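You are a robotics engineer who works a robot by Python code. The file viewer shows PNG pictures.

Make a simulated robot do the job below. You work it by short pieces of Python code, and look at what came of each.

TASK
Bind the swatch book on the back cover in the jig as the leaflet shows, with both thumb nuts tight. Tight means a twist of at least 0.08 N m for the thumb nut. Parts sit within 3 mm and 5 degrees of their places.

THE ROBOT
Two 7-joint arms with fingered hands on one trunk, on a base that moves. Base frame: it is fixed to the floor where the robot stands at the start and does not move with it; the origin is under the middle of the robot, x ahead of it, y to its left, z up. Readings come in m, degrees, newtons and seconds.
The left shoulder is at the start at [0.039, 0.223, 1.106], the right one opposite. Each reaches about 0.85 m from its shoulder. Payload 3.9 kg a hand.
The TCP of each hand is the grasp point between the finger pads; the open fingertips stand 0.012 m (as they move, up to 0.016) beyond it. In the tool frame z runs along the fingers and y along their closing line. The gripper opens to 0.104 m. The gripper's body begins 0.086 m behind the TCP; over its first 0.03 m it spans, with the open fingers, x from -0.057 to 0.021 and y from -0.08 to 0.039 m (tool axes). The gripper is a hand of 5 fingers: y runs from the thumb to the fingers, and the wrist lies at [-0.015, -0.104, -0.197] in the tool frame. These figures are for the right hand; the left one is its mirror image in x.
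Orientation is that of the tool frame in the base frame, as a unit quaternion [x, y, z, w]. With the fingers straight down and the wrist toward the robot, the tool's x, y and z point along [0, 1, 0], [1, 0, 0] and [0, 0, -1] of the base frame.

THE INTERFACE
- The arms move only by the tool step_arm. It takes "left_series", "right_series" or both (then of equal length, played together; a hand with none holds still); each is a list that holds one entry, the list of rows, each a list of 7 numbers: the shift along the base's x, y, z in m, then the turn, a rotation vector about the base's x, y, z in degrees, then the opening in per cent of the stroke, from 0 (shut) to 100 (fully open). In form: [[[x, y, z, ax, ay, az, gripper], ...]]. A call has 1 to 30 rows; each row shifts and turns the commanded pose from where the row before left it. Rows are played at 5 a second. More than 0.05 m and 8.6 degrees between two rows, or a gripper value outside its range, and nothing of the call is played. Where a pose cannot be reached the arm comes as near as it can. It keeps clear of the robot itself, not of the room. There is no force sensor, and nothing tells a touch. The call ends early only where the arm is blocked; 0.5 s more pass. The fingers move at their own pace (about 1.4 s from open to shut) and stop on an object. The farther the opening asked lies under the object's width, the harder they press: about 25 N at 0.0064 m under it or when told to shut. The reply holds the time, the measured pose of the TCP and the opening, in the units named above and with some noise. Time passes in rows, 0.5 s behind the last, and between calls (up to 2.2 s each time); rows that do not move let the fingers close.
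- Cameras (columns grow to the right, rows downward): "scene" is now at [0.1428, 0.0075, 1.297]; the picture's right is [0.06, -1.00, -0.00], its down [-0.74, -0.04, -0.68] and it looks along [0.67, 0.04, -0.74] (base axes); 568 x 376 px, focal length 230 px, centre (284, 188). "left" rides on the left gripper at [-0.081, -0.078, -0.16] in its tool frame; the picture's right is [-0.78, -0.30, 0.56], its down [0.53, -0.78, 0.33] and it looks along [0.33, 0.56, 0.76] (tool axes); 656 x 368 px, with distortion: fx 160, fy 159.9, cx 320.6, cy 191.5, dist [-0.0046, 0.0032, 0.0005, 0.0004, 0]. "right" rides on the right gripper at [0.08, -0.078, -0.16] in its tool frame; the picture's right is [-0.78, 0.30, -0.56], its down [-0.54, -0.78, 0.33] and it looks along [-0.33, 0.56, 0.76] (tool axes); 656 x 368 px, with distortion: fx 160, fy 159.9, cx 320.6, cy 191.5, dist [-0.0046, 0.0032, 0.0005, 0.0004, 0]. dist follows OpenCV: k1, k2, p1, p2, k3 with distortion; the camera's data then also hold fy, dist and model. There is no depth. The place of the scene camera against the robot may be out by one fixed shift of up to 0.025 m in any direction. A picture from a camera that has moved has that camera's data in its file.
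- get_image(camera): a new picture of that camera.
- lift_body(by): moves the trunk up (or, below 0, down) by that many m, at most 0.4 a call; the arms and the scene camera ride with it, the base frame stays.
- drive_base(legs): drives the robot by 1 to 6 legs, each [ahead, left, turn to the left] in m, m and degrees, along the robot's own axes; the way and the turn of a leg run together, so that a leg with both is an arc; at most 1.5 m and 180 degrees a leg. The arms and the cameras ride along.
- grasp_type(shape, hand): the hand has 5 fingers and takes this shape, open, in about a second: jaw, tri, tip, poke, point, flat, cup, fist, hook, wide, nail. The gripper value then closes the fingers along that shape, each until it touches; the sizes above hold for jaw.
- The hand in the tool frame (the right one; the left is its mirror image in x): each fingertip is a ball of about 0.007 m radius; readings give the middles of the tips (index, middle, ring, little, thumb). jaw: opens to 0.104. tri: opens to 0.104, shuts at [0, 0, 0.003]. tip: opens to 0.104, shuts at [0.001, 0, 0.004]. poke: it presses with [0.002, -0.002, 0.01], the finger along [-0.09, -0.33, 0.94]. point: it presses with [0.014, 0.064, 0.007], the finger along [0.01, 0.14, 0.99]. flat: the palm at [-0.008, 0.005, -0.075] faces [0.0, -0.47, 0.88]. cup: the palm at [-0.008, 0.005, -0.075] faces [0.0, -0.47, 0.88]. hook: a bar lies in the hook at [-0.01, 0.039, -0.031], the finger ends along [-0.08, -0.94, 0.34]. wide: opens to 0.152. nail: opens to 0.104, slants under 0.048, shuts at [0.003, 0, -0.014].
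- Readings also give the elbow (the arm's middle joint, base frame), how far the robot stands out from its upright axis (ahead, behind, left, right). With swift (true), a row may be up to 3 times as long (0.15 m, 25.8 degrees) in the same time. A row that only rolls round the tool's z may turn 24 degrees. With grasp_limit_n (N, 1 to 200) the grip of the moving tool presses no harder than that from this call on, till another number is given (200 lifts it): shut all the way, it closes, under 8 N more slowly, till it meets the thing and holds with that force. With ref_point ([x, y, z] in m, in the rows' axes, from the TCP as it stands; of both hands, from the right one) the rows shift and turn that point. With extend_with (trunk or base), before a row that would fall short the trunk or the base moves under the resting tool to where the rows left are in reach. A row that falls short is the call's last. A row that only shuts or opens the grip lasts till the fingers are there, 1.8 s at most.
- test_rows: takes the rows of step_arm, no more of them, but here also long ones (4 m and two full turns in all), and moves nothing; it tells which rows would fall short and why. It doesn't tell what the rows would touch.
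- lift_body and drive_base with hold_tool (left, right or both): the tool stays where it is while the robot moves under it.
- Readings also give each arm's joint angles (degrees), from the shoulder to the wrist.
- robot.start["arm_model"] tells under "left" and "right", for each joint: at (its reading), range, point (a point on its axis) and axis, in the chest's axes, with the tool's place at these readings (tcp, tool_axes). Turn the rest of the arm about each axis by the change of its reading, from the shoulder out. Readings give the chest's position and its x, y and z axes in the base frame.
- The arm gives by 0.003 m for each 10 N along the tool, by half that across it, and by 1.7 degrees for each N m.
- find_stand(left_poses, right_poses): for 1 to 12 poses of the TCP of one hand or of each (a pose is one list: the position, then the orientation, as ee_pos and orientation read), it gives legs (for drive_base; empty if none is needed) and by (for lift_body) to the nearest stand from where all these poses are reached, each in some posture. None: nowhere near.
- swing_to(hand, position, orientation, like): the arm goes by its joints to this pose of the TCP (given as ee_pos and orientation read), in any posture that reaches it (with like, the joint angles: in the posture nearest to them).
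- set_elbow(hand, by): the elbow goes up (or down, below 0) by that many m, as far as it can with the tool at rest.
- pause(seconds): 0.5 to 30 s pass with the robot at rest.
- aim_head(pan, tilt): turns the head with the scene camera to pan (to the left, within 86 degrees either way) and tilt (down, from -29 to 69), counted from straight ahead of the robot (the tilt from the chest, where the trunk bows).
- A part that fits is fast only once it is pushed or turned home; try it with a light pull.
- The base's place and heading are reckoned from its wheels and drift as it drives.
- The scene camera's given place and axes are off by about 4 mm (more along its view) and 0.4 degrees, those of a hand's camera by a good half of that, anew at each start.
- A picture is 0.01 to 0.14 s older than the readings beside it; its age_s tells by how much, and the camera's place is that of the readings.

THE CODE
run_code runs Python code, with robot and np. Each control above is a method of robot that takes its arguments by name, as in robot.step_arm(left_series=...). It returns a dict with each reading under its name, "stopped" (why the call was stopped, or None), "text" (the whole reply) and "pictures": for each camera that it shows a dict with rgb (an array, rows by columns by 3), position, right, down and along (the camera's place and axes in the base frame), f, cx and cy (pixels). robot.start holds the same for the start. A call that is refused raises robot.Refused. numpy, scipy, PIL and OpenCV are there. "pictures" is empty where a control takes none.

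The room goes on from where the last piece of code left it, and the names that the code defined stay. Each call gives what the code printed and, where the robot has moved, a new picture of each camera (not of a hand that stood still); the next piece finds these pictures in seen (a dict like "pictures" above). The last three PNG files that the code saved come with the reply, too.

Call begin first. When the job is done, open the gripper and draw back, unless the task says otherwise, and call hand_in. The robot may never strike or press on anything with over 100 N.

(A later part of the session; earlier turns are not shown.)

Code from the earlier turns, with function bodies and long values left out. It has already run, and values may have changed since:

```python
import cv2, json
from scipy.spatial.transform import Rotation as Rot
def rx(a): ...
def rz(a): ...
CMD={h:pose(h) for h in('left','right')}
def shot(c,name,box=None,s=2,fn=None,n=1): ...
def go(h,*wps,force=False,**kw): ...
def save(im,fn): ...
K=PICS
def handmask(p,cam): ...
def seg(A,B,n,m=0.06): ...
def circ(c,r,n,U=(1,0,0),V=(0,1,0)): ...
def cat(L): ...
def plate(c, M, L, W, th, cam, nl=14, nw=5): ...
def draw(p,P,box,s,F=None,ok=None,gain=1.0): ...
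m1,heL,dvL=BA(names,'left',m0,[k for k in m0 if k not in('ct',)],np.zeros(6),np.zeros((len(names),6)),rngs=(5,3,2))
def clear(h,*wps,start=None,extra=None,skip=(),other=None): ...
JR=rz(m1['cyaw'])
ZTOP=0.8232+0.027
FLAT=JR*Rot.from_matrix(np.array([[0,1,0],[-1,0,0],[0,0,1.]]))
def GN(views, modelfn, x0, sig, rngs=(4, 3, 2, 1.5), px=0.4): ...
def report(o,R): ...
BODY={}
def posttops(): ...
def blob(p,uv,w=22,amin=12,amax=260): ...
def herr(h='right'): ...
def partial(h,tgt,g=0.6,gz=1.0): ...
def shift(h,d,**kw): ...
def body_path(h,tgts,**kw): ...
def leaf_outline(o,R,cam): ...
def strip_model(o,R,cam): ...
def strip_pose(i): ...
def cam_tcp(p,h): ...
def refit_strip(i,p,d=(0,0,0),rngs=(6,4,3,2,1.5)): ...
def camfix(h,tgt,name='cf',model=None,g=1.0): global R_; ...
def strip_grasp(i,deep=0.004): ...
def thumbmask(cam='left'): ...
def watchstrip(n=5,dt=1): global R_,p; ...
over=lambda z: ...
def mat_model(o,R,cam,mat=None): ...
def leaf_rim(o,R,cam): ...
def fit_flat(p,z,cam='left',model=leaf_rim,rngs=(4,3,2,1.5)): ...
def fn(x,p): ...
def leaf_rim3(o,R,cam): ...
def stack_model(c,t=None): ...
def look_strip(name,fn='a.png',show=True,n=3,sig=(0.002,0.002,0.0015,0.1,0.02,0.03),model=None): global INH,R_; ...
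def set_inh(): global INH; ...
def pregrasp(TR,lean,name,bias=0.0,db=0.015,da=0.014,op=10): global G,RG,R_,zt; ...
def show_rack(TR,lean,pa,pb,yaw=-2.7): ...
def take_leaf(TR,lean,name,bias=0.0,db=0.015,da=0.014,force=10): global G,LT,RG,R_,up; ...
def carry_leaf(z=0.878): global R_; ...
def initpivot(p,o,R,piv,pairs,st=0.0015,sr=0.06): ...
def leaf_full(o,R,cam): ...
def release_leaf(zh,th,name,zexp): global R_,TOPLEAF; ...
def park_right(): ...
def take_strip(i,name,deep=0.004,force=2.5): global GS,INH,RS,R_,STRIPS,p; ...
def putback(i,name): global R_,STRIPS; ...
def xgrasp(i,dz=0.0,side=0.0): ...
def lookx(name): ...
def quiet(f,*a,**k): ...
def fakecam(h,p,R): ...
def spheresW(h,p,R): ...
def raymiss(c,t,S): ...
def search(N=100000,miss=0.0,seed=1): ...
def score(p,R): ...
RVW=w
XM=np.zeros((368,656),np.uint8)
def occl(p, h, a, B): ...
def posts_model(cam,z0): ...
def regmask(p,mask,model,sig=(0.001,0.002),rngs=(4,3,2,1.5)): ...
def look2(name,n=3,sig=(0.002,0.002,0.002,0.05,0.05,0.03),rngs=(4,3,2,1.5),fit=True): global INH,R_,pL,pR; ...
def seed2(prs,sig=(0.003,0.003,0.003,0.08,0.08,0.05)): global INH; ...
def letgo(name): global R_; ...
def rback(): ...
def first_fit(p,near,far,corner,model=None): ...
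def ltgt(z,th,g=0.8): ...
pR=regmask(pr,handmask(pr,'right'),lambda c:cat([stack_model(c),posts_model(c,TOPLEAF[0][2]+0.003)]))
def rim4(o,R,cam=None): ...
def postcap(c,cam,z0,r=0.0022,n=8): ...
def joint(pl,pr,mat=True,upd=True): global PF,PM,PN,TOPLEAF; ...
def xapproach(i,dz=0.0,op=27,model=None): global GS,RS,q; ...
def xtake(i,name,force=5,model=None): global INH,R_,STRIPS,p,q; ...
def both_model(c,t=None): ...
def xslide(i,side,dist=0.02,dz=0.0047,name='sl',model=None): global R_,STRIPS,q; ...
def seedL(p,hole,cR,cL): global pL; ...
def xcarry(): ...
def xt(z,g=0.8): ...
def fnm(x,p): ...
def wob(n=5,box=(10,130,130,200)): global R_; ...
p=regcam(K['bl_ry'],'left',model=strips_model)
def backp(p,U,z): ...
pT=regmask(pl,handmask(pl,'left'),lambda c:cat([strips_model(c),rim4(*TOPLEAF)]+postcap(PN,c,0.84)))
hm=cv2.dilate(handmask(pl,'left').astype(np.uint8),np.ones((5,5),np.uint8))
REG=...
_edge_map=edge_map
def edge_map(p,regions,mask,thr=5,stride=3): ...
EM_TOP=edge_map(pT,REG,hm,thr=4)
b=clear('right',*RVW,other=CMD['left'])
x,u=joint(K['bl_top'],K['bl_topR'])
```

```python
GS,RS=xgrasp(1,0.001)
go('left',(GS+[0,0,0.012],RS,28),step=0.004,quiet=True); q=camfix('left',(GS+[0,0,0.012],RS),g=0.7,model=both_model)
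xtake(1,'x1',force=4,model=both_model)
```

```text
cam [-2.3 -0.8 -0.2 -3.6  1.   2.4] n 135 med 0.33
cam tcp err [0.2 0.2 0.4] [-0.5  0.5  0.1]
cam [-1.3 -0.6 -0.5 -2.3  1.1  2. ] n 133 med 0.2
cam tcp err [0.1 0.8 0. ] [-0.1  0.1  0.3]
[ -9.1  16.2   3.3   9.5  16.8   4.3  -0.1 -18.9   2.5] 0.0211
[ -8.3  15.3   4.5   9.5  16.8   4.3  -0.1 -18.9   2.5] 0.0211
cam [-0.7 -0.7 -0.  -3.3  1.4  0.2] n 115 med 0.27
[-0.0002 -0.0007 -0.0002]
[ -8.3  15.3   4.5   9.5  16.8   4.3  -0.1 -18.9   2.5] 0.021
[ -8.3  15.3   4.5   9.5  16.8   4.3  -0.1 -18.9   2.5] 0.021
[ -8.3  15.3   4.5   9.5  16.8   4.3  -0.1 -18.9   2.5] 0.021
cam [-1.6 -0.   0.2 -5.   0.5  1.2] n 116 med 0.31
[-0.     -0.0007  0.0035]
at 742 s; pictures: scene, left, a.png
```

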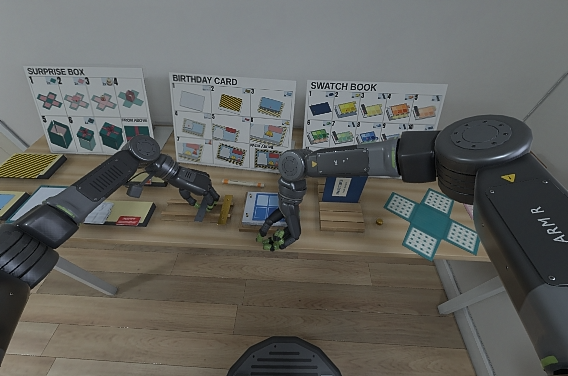

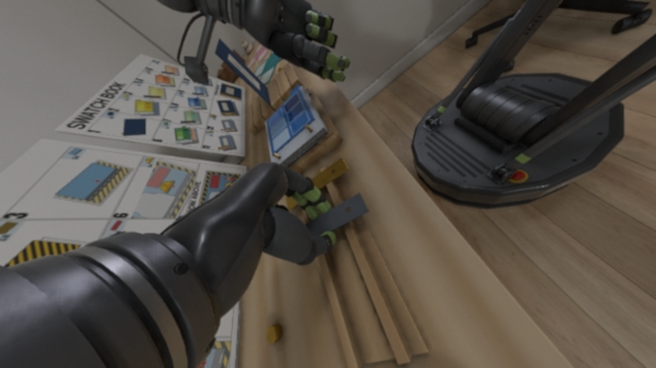

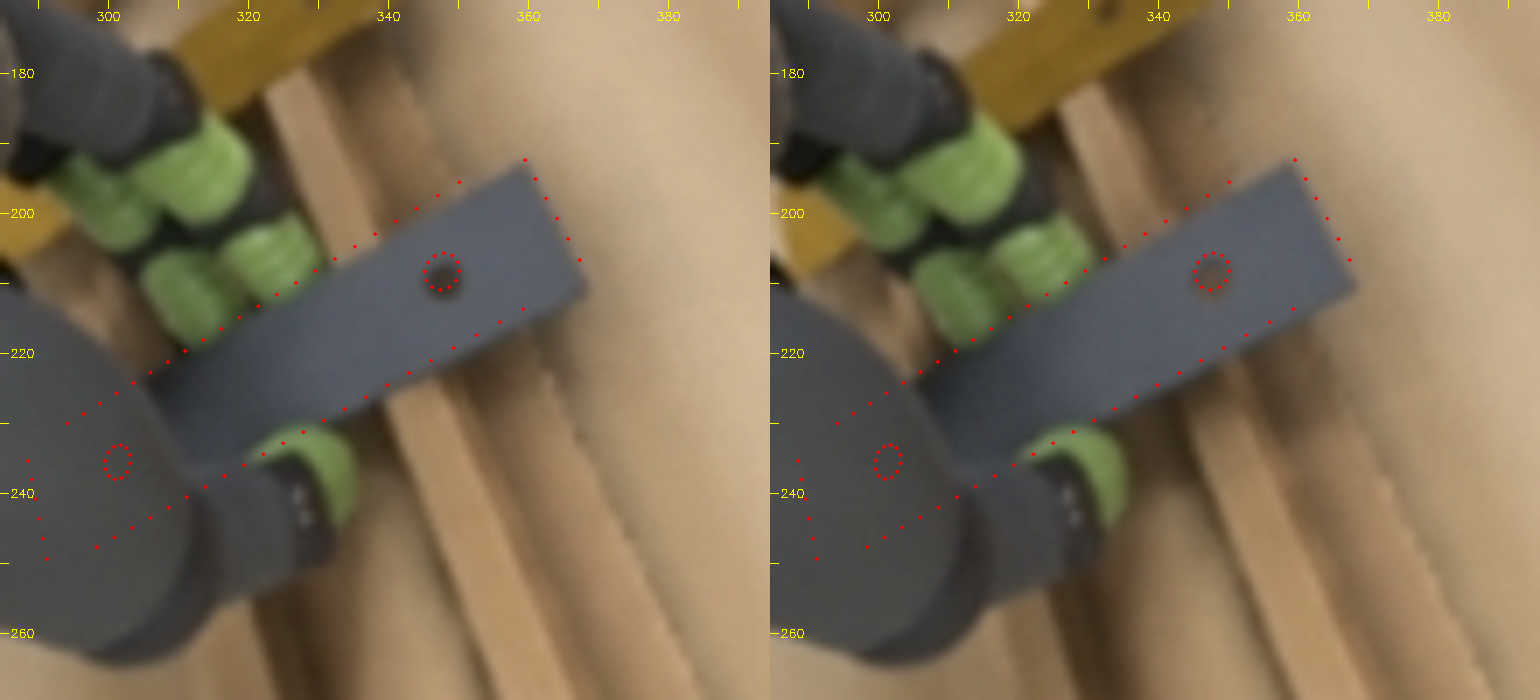

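```python
seedL(p,(347.6,209.4),(359.3,192.8),(368.3,210.9))
xcarry(); look2('x1d',fit=False)
```

```text
[ 0.0005 -0.0006  0.0035] [0.1516 0.2958 3.1156]
left [0.5107 0.0913 0.8647] y [ 0.001 -1.     0.011] z [-0.008 -0.011 -1.   ] op 0.0191 tri [61.5, 31.8, -63.6, 76.0, 94.3, -70.4, -56.9]
   err mm [ 0.9  0.6 -3. ] deg [-0.5  0.2 -0.3]
cam [-0.9  0.1  1.3 -1.9 -1.2  0.2] n 88 med 0.19
cam [ 0.5 -0.4  1.4 -0.2  1.3  0.6] n 111 med 0.09
in hand [ 0.5 -0.6  3.5] [0.2 0.3 3.1] tips z [0.8631 0.8623 0.8628]
near hole - post xy mm [ 0.76 -0.45] z above top 12.84
far hole - post xy mm [ 0.75 -1.07] z above top 12.75
rel flat rotvec [-0.26  0.07 -0.47]
at 748 s; pictures: scene, left, a.png, b.png
```

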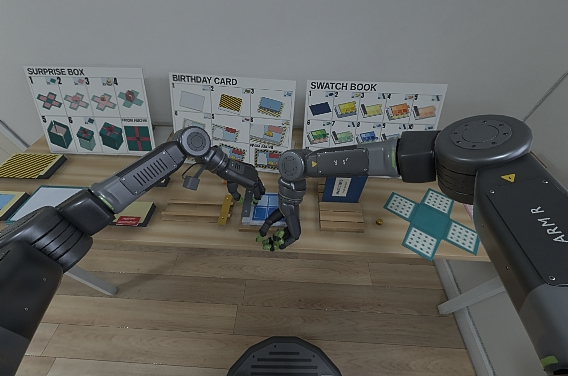

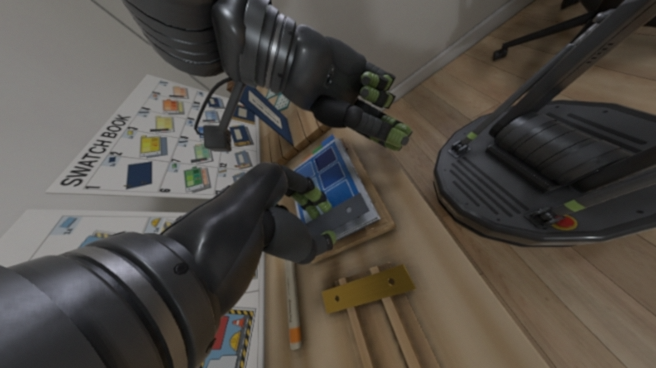

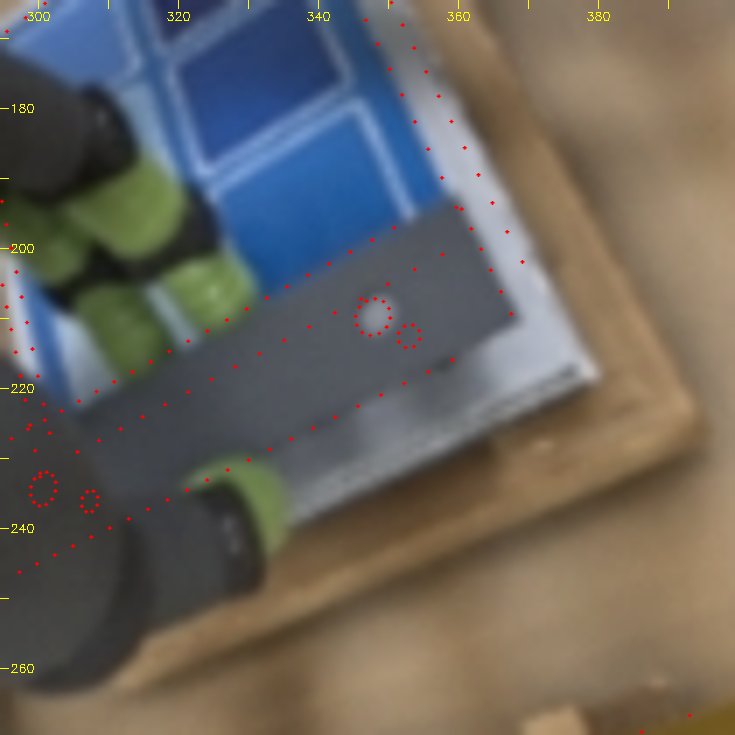

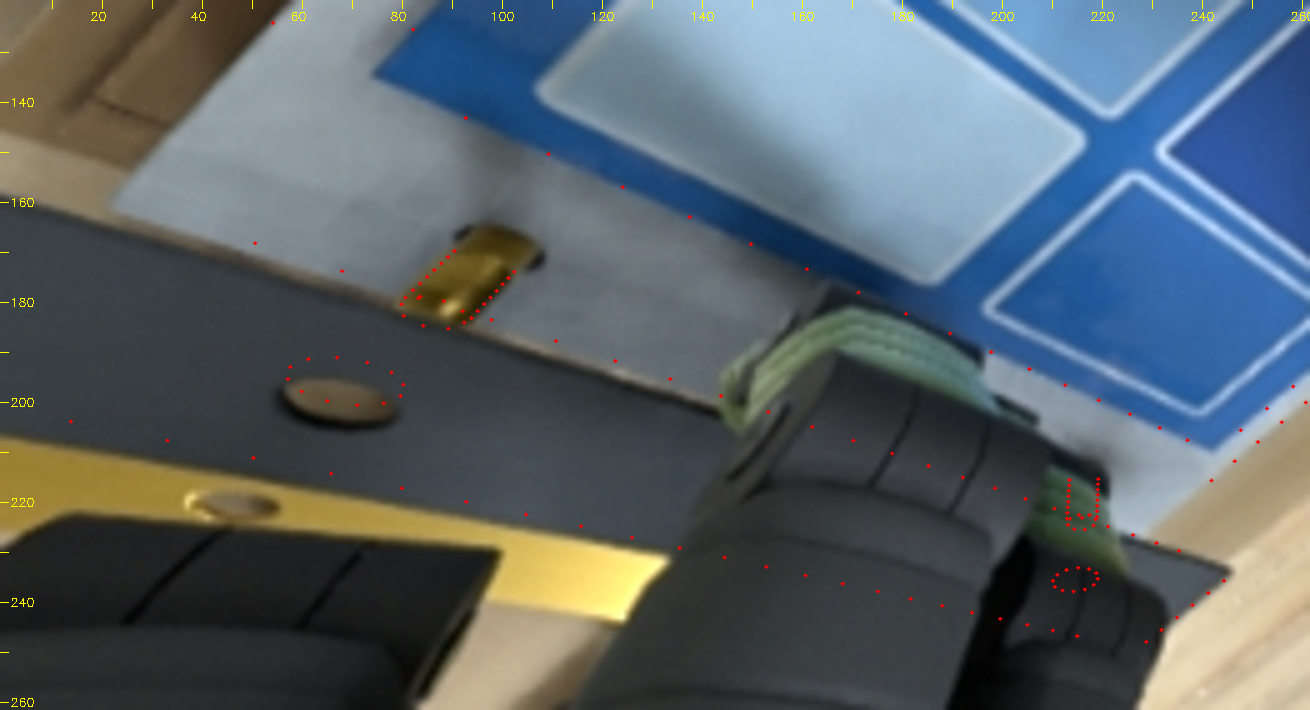

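```python
PN=np.array([0.4753,0.0929,0.8232]); PF=np.array([0.5452,0.0900,0.8232]); PM=(PN+PF)/2
PYAW=np.degrees(np.arctan2(*(PF-PN)[1::-1])); print(PYAW)
def leaf_target(z,th,d=(0,0,0)): return np.array([PM[0],PM[1],z])+d, rz(PYAW-m1['cyaw'])*JR*rx(-th)*JR.inv()*FLAT
seed2([(pR,(0,0.035,-0.0005),(67.3,200.2)),(pR,(0.012,-0.055,0),(246.2,233.8)),(pL,(0,-0.035,-0.0005),(348,209.2)),(pL,(-0.012,-0.055,0),(368.6,210.5)),(pL,(0.012,-0.055,0),(359.7,192.6))])
look2('x1e',rngs=(2,1.5))
body_path('left',[xt(ZTOP+0.008,1.0)],step=0.003,quiet=True); look2('x1f',rngs=(4,3,2,1.5))
```

```text
-2.3757156854490145
[-0.2 -0.2  0.6  0.   0.1  0.8 -0.   0.3  0.3 -0.7]
near hole - post xy mm [ 0.18 -0.09] z above top 13.45
far hole - post xy mm [ 0.18 -0.63] z above top 14.94
rel flat rotvec [ 2.41 -1.22 -0.05]
cam [-1.  -0.1  1.4 -2.1 -1.2  0.2] n 88 med 0.19
cam [ 0.5 -0.3  1.4 -0.   1.6  0.6] n 116 med 0.09
body n 63 med 0.2 sd mm [0.07 0.28 0.28] deg [0.45 0.41 0.51]
in hand [-0.3 -2.   3.2] [1.2 0.6 1.7] tips z [0.8631 0.8623 0.8628]
near hole - post xy mm [-0.12  0.16] z above top 13.01
far hole - post xy mm [-0.06  0.9 ] z above top 13.29
rel flat rotvec [ 0.84 -0.22  0.97]
cam [-0.5 -0.   0.6 -1.3  0.1  2.2] n 93 med 0.19
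cam [ 0.5 -0.4  1.5 -0.3  1.6  0.6] n 95 med 0.09
body n 56 med 0.17 sd mm [0.07 0.26 0.29] deg [0.52 0.42 0.5 ]
in hand [-0.3 -0.8  2.4] [0.2 1.5 2.5] tips z [0.8582 0.8573 0.8579]
near hole - post xy mm [-0.21 -0.9 ] z above top 8.38
far hole - post xy mm [-0.23 -1.8 ] z above top 9.66
rel flat rotvec [-0.16 -1.05 -0.38]
at 749 s; pictures: scene, left, a.png, b.png
```

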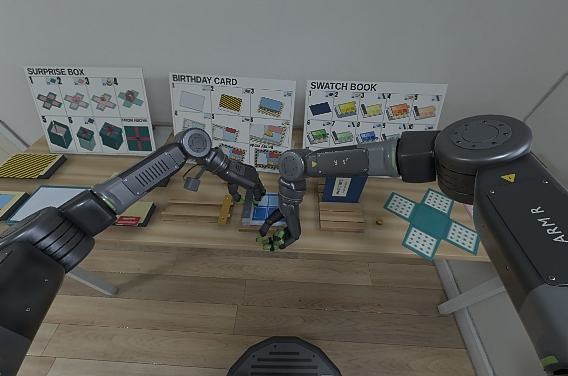

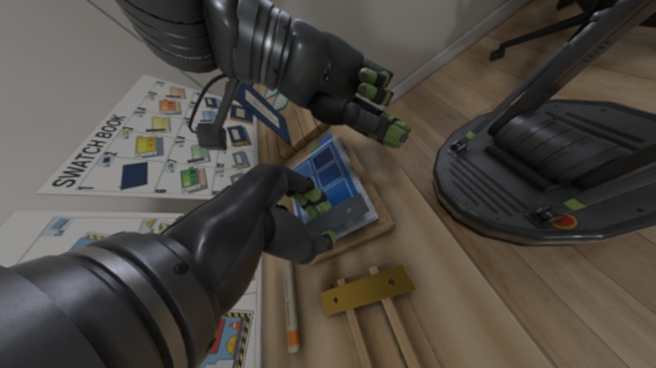

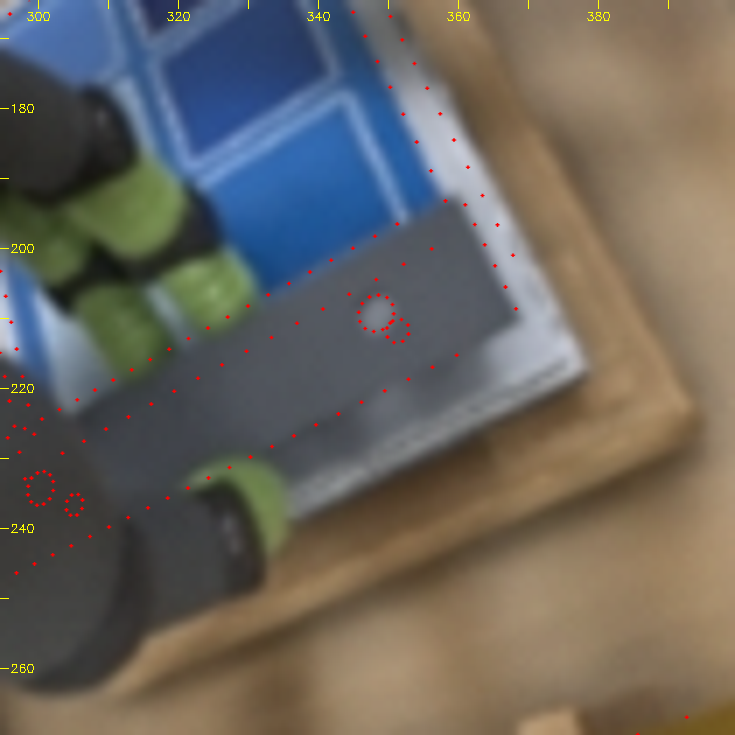

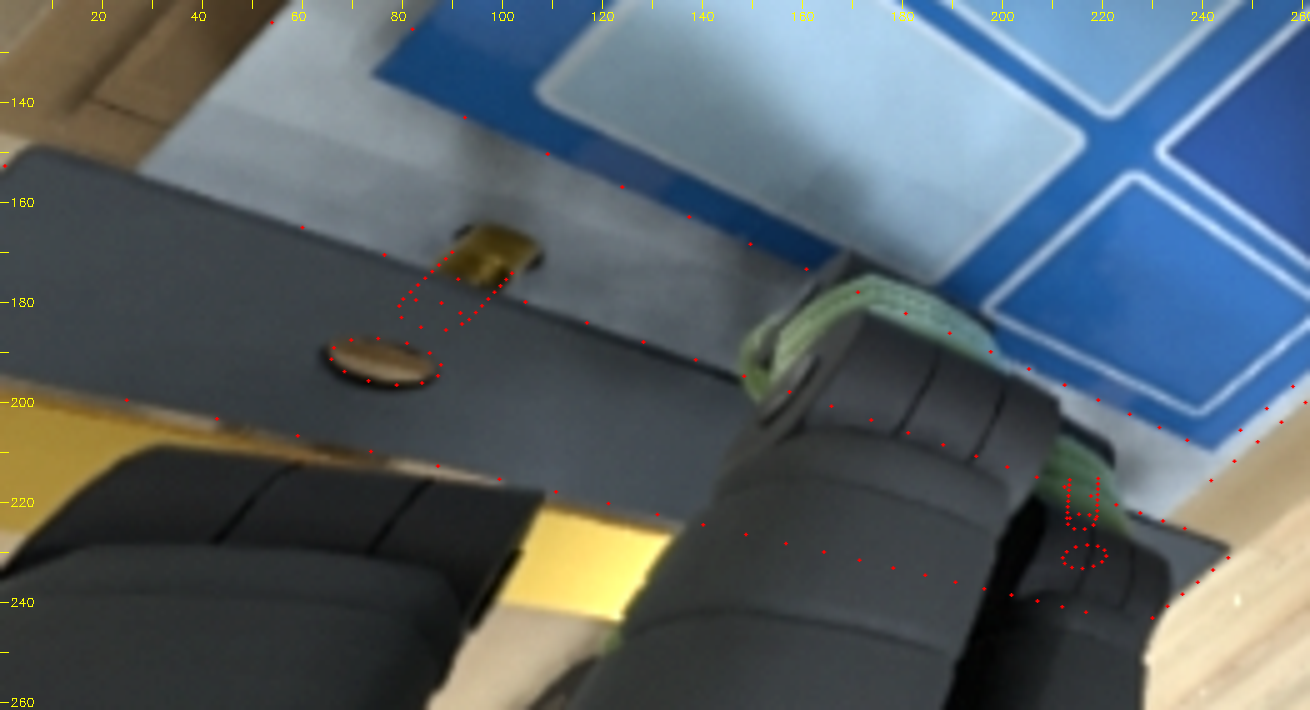

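```python
STH=[0.0014]
def strip_model(o,R,cam,th=None):
    th=STH[0] if th is None else th
    M=R.as_matrix(); Mp=np.stack([M[:,1],-M[:,0],M[:,2]],1)
    L=plate(o,Mp,0.11,0.024,th,cam,44,10)
    for k in(-1,1):
        c=o+M[:,1]*k*0.035; P,T=circ(c,0.003,24,M[:,0],M[:,1]); d=cam-c; d=d-M[:,2]*(d@M[:,2]); d/=np.linalg.norm(d)
        s=(P-c)@d/0.003; P=P-M[:,2]*th*(s<0)[:,None]; keep=np.abs(s)>0.0
        L.append((P,T))
    return cat(L)
a,B=cam_tcp(pL,'left'); mR=occl(pR,'left',a,B)|handmask(pR,'right'); o,R=BODY['left']
def fnt(x,p): return (p,*strip_model(o+x[:3],Rot.from_rotvec(x[3:6])*R,p['position'],STH[0]+x[6]))
x,C,e,obs=GN([(pL,XM),(pR,mR)],fnt,np.zeros(7),(0.002,0.002,0.002,0.05,0.05,0.03,0.001),(3,2,1.5))
print((x*1000).round(2),(np.sqrt(np.diag(C))*1000).round(2),np.median(np.abs(e)),len(e)); report(o+x[:3],Rot.from_rotvec(x[3:6])*R)
save(draw(pR,fnt(x,pR)[1],(0,135,160,230),9,obs[1][0],obs[1][2],gain=1.8),'b.png'); save(draw(pL,fnt(x,pL)[1],(300,185,380,245),14,obs[0][0],obs[0][2],gain=1.6),'a.png')
```

```text
[  0.04  -0.35   0.88 -18.66 -15.79 -16.48  -0.03] [0.05 0.18 0.22 7.64 5.25 6.17 0.11] 0.2027141815121845 110
near hole - post xy mm [-0.12 -0.69] z above top 8.67
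far hole - post xy mm [-0.23 -2.71] z above top 11.13
rel flat rotvec [-1.19 -2.   -1.31]
at 749 s; pictures: b.png, a.png
```

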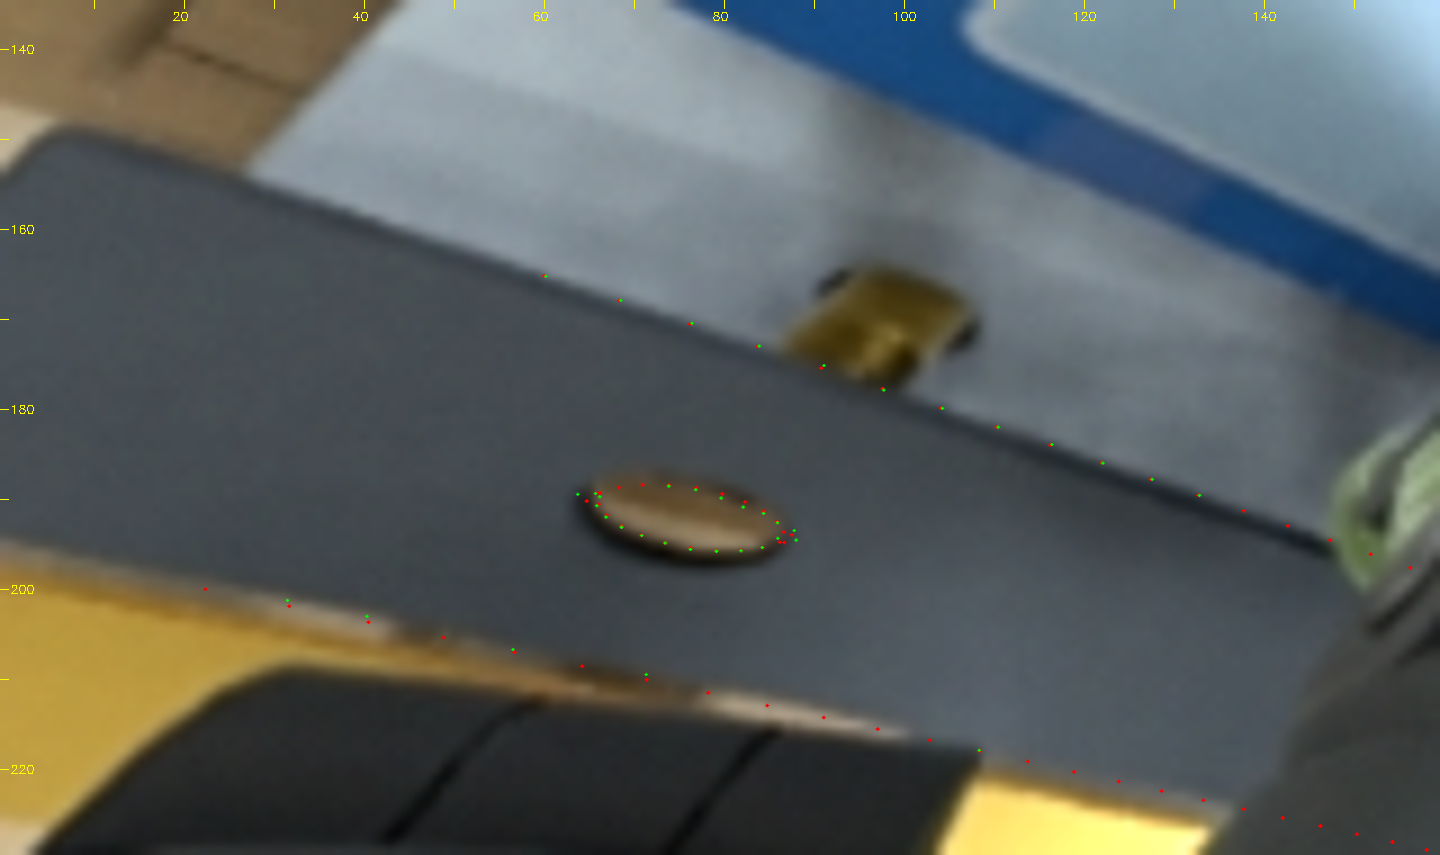

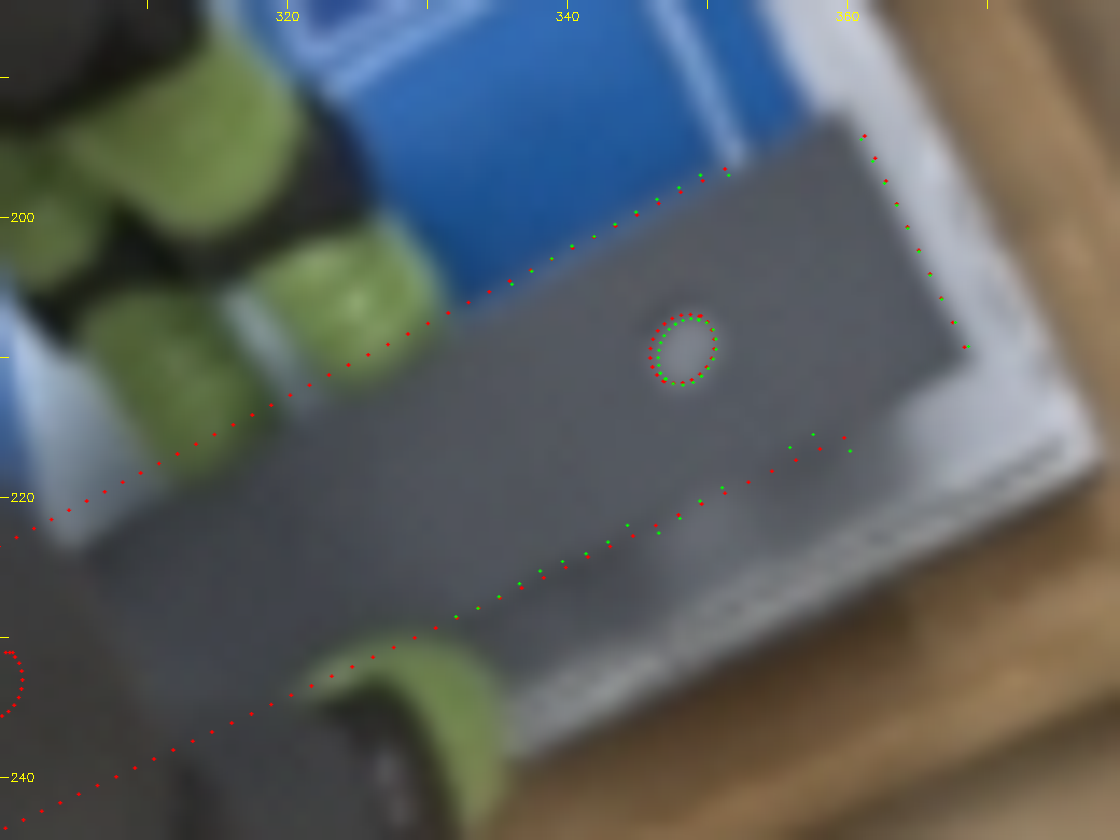

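```python
cv2.ellipse(XM,(307,222),(3,4),0,0,360,0,-1)
_sm=strip_model
def strip_model(o,R,cam,th=None):
    P,T=_sm(o,R,cam,th); M=R.as_matrix()
    # denser samples on the right edge beyond the middle finger
    A=o+M@[0.012,0.012,0]; Bq=o+M@[0.012,0.034,0]; th_=STH[0] if th is None else th
    dz=-M[:,2]*th_*(M[:,0]@(cam-A)>0)
    return cat([(P,T),seg(A+dz,Bq+dz,30,0)])
x,C,e,obs=GN([(pL,XM),(pR,mR)],fnt,np.zeros(7),(0.002,0.002,0.002,0.05,0.05,0.03,0.0002),(3,2,1.5))
print((x*1000).round(2),(np.sqrt(np.diag(C))*1000).round(2),np.median(np.abs(e)),len(e)); report(o+x[:3],Rot.from_rotvec(x[3:6])*R)
save(draw(pL,fnt(x,pL)[1],(295,185,380,245),14,obs[0][0],obs[0][2],gain=1.6),'a.png')
```

```text
[ 0.24  0.88 -0.47  7.78 17.08 20.35 -0.14] [0.05 0.07 0.09 5.28 2.21 2.34 0.1 ] 0.18401462191919604 153
near hole - post xy mm [-0.01 -0.73] z above top 8.52
far hole - post xy mm [ 0.05 -0.21] z above top 8.58
rel flat rotvec [ 0.24 -0.05  0.79]
at 749 s; pictures: a.png
```

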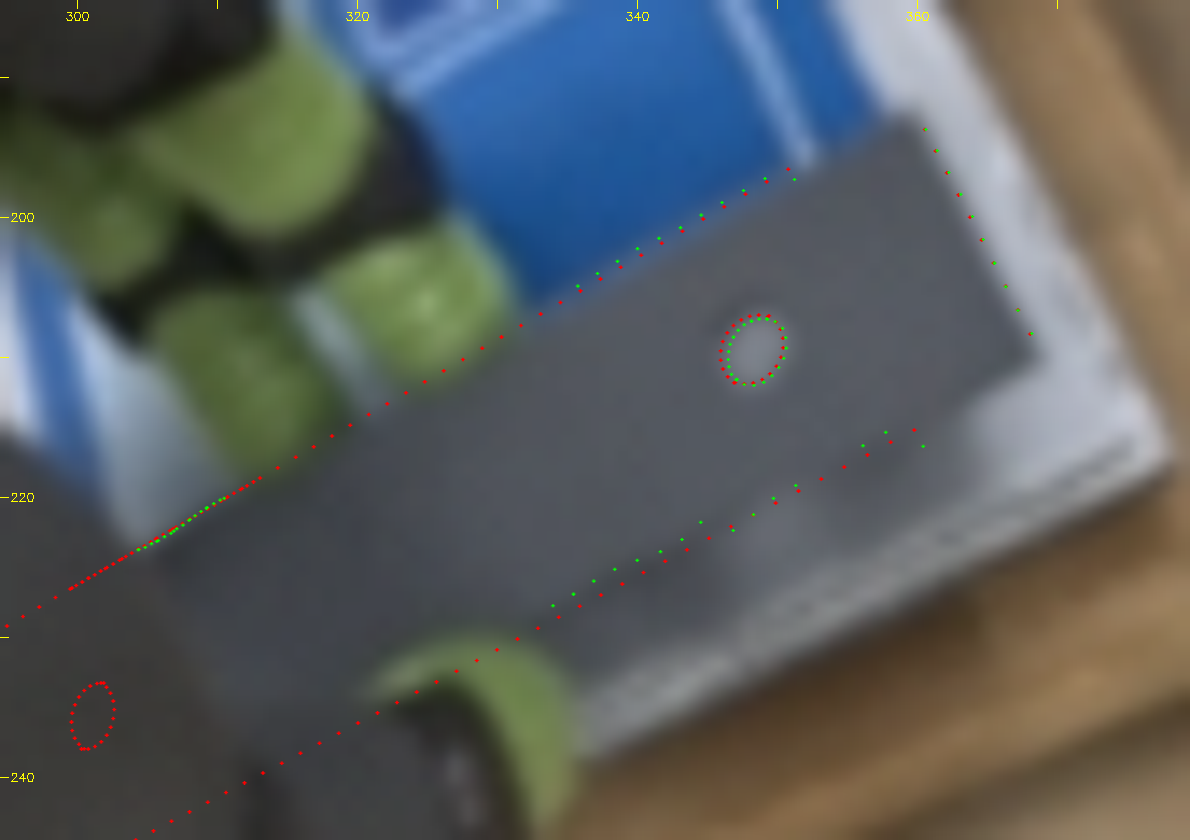

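```python
STH[0]=0.0013
BODY['left']=(o+x[:3],Rot.from_rotvec(x[3:6])*R); a,B=cam_tcp(pL,'left'); INH=(B.inv().apply(BODY['left'][0]-a),B.inv()*BODY['left'][1])
body_path('left',[xt(ZTOP+0.004,0.8)],step=0.002,quiet=True); look2('x1g',rngs=(3,2,1.5))
```

```text
cam [-0.8 -0.3  0.7 -1.7 -0.4  1.7] n 92 med 0.18
cam [ 0.5 -0.4  1.4 -0.5  1.8  0.8] n 95 med 0.1
body n 139 med 0.12 sd mm [0.05 0.07 0.09] deg [0.27 0.13 0.14]
in hand [-0.1 -1.1  2.3] [-1.5  1.6  2.2] tips z [0.8542 0.8533 0.8538]
near hole - post xy mm [ 0.03 -0.42] z above top 4.44
far hole - post xy mm [ 0.04 -0.83] z above top 5.83
rel flat rotvec [-1.87 -1.14  0.01]
at 751 s; pictures: scene, left, a.png, b.png
```

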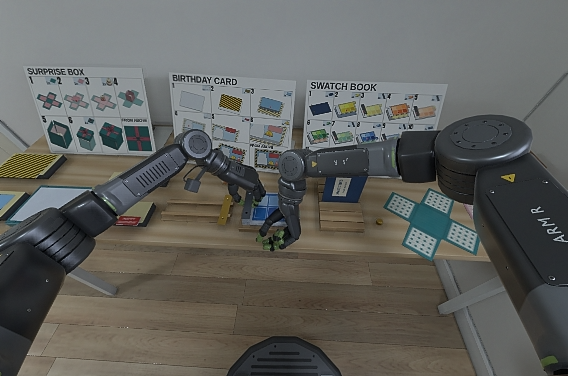

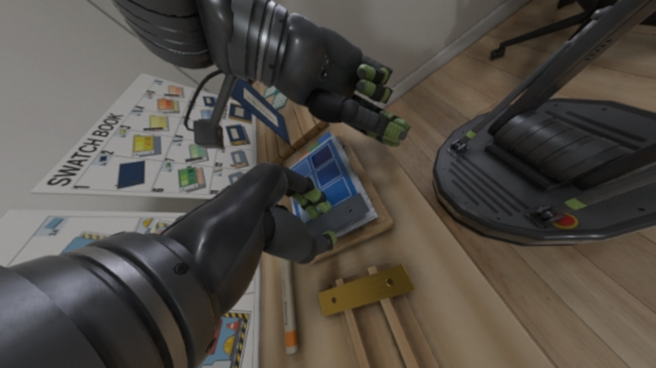

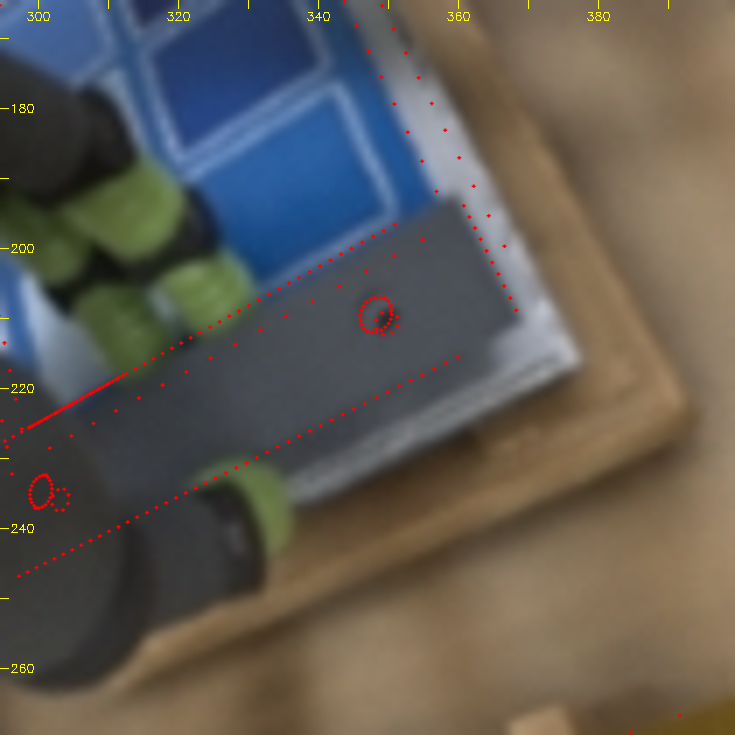

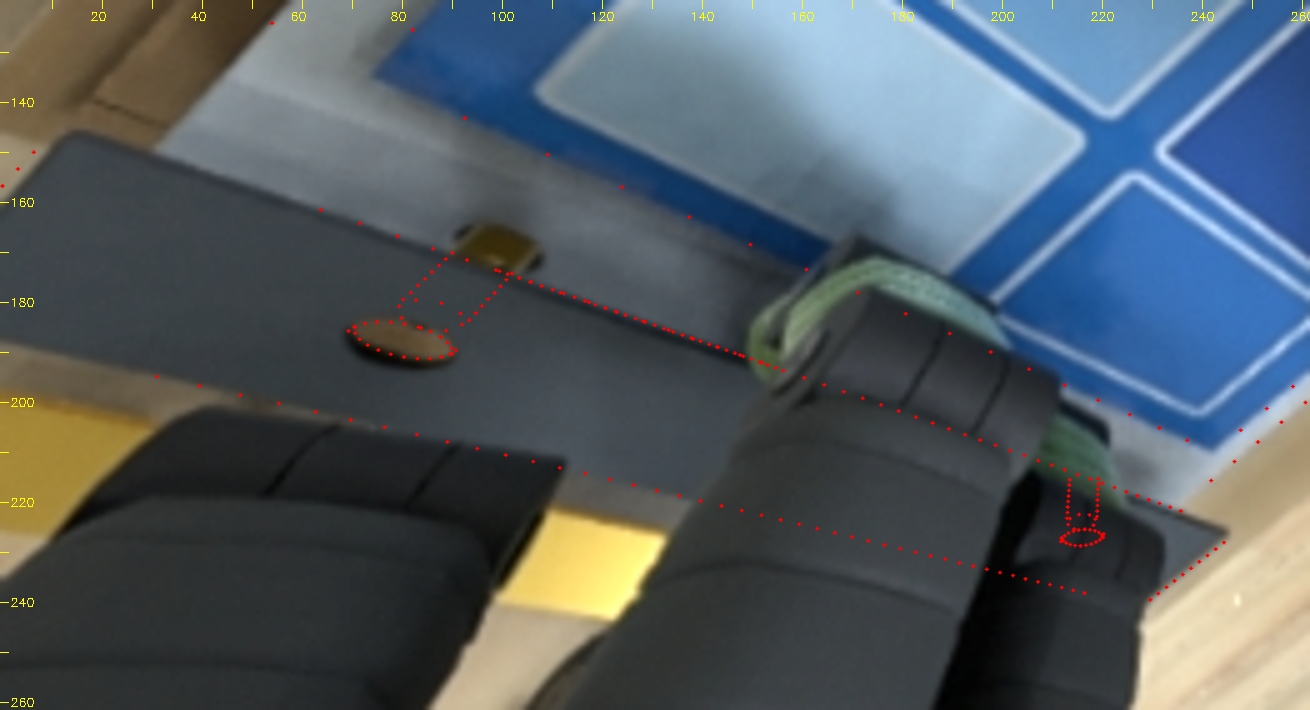

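```python
body_path('left',[xt(ZTOP+0.003,0.8)],step=0.001,quiet=True); look2('x1h',rngs=(3,2,1.5))
if herr('left')<0.0007:
    o,R=BODY['left']; d=leaf_target(0,0)[0]-o; d[2]=0
    shift('left',d*0.6+[0,0,-0.0052],step=0.001,quiet=True); look2('x1i',rngs=(4,3,2,1.5))
```

```text
cam [ 0.  -0.3  0.4 -1.7  0.   0.8] n 90 med 0.22
cam [ 0.6 -0.4  1.5 -0.2  1.1  0.5] n 94 med 0.07
body n 135 med 0.17 sd mm [0.05 0.08 0.11] deg [0.36 0.15 0.16]
in hand [-0.3 -0.3  1.3] [-2.3  4.2  2.8] tips z [0.8511 0.85   0.8508]
near hole - post xy mm [-0.54 -0.5 ] z above top 1.27
far hole - post xy mm [-0.63 -1.56] z above top 4.66
rel flat rotvec [-2.31 -2.76 -0.56]
at 752 s; pictures: scene, left, a.png, b.png
```

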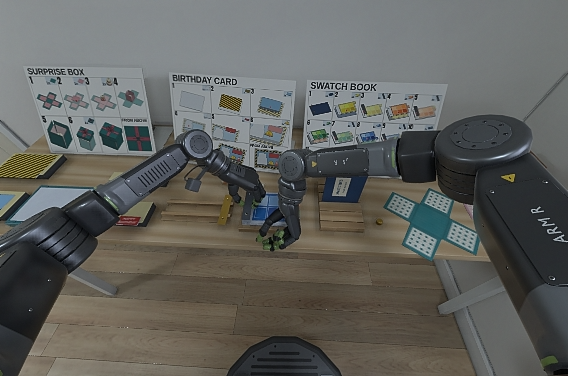

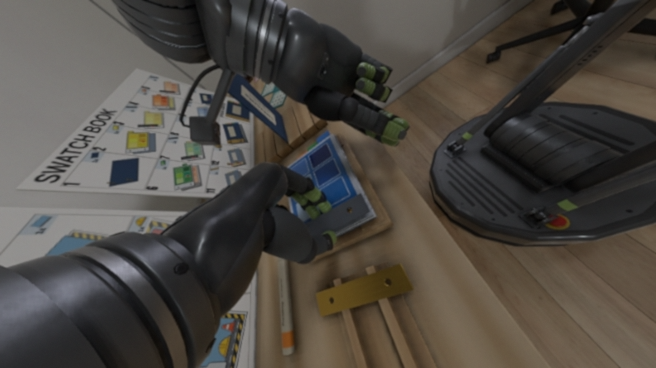

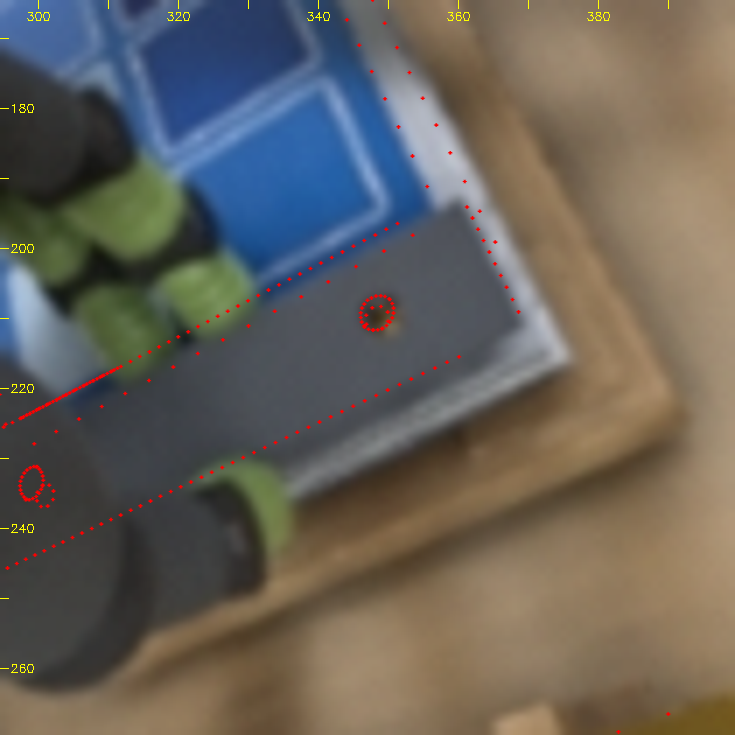

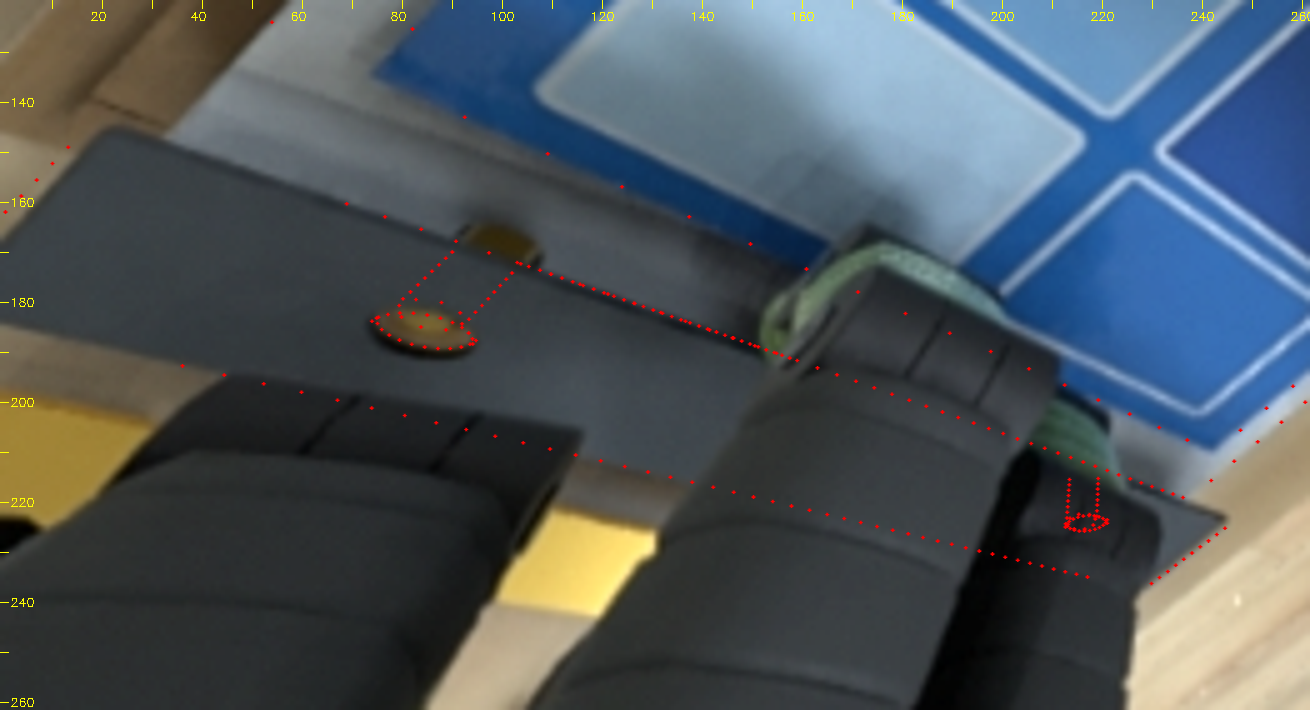

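```python
seed2([(pR,(0,0.035,-0.0006),(84.4,185.9)),(pR,(0.012,0.055,-0.001),(23.0,144.3)),(pR,(0.012,-0.055,-0.0006),(245.2,222.7)),(pL,(0,-0.035,-0.0005),(348.7,209.6)),(pL,(-0.012,-0.055,0),(369,210.7)),(pL,(0.012,-0.055,0),(360.2,193))])
look2('x1j',rngs=(1.5,1.5),sig=(0.001,0.001,0.001,0.01,0.01,0.01))
save(np.hstack([draw(pR,np.vstack([posttops()]),(65,168,110,200),16,gain=2.2),draw(pL,posttops(),(338,200,360,220),25.6,gain=2)]),'c.png')
```

```text
[ 0.3  0.3 -0.3 -0.7  0.5  0.3  0.3  0.8  0.8 -0.2  0.3 -0.7]
near hole - post xy mm [-0.63  0.67] z above top 1.01
far hole - post xy mm [-0.58  1.24] z above top 2.01
rel flat rotvec [ 3.7  -0.79  0.86]
cam [-1.5 -0.2 -0.2 -1.7 -1.1  1.7] n 94 med 0.24
cam [ 0.5 -0.4  1.4 -0.2  1.5  0.6] n 94 med 0.09
body n 132 med 0.15 sd mm [0.04 0.07 0.11] deg [0.34 0.15 0.15]
in hand [-0.4 -2.2  2.7] [1.5 2.2 1.1] tips z [0.8517 0.8506 0.8513]
near hole - post xy mm [-0.72  1.13] z above top 1.68
far hole - post xy mm [-0.66  2.06] z above top 2.64
rel flat rotvec [ 1.38 -0.77  1.14]
at 753 s; pictures: scene, a.png, b.png, c.png
```

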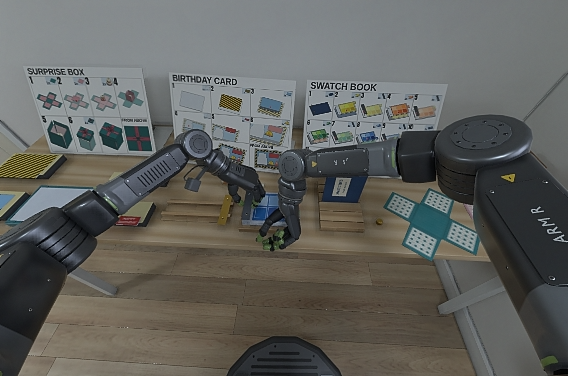

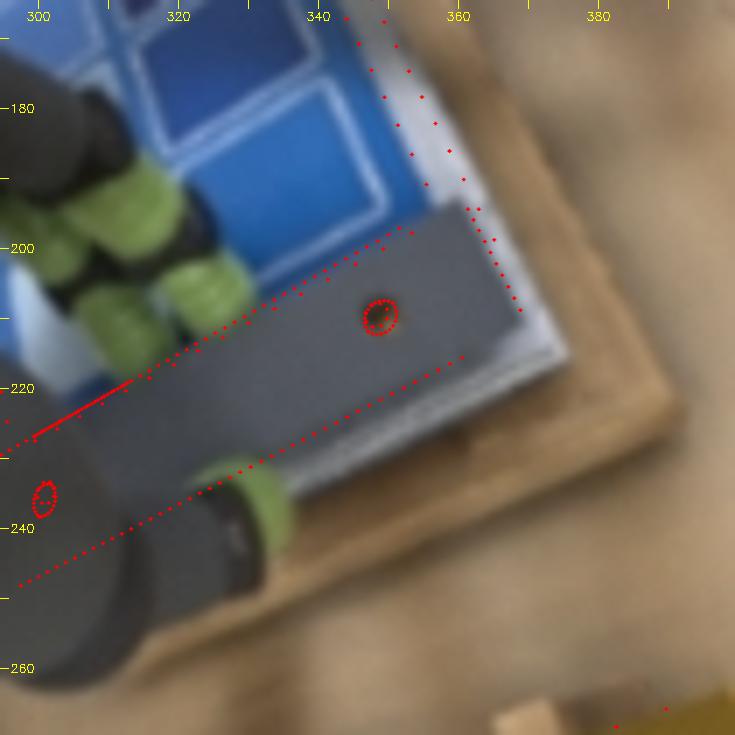

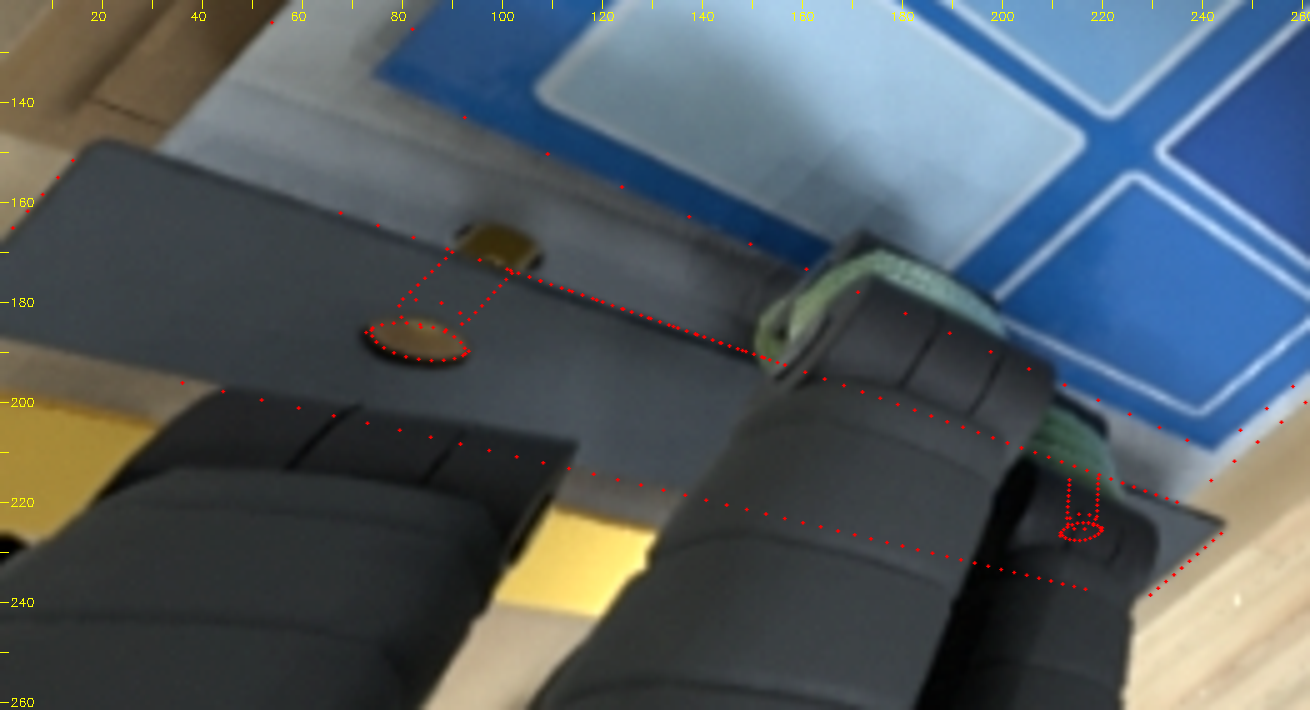

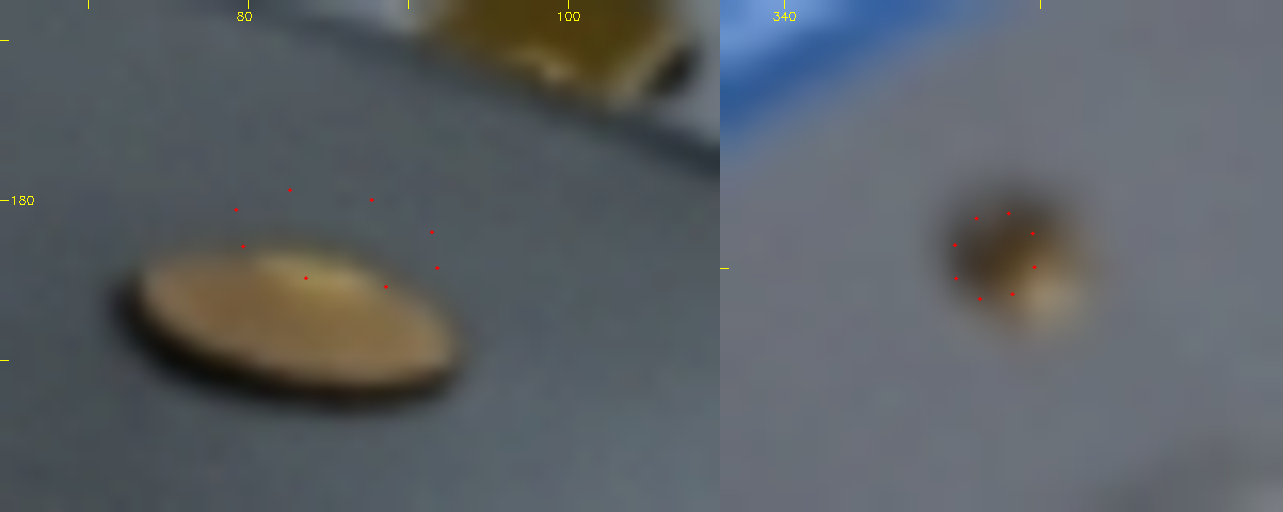

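```python
def xs(z,g=0.7):
    # move by xy and yaw only
    o,R=BODY['left']; t=leaf_target(z,0); d=t[0]-o; yaw=(t[1]*R.inv()).as_rotvec(degrees=True)[2]
    return o+d*[g,g,1],rz(yaw*g)*R
body_path('left',[xs(ZTOP+0.0026)],step=0.001,quiet=True); R_=robot.pause(seconds=1.0)
look2('x1k',rngs=(3,2,1.5),sig=(0.001,0.001,0.001,0.01,0.01,0.01))
save(np.hstack([draw(pR,np.vstack([posttops()]),(65,168,110,200),16,gain=2.2),draw(pL,posttops(),(338,200,360,220),25.6,gain=2)]),'c.png')
```

```text
cam [-1.3  0.7 -0.4 -2.6 -0.9  1.4] n 91 med 0.22
cam [ 0.6 -0.3  1.4 -0.   1.1  0.2] n 93 med 0.08
body n 112 med 0.3 sd mm [0.07 0.08 0.12] deg [0.42 0.17 0.17]
in hand [-0.1 -0.2  1.7] [1.  1.3 2.6] tips z [0.8517 0.8495 0.8521]
near hole - post xy mm [-0.47 -1.02] z above top 3.22
far hole - post xy mm [-0.51 -2.54] z above top 2.96
rel flat rotvec [ 0.86  0.2  -0.88]
at 755 s; pictures: scene, a.png, b.png, c.png
```

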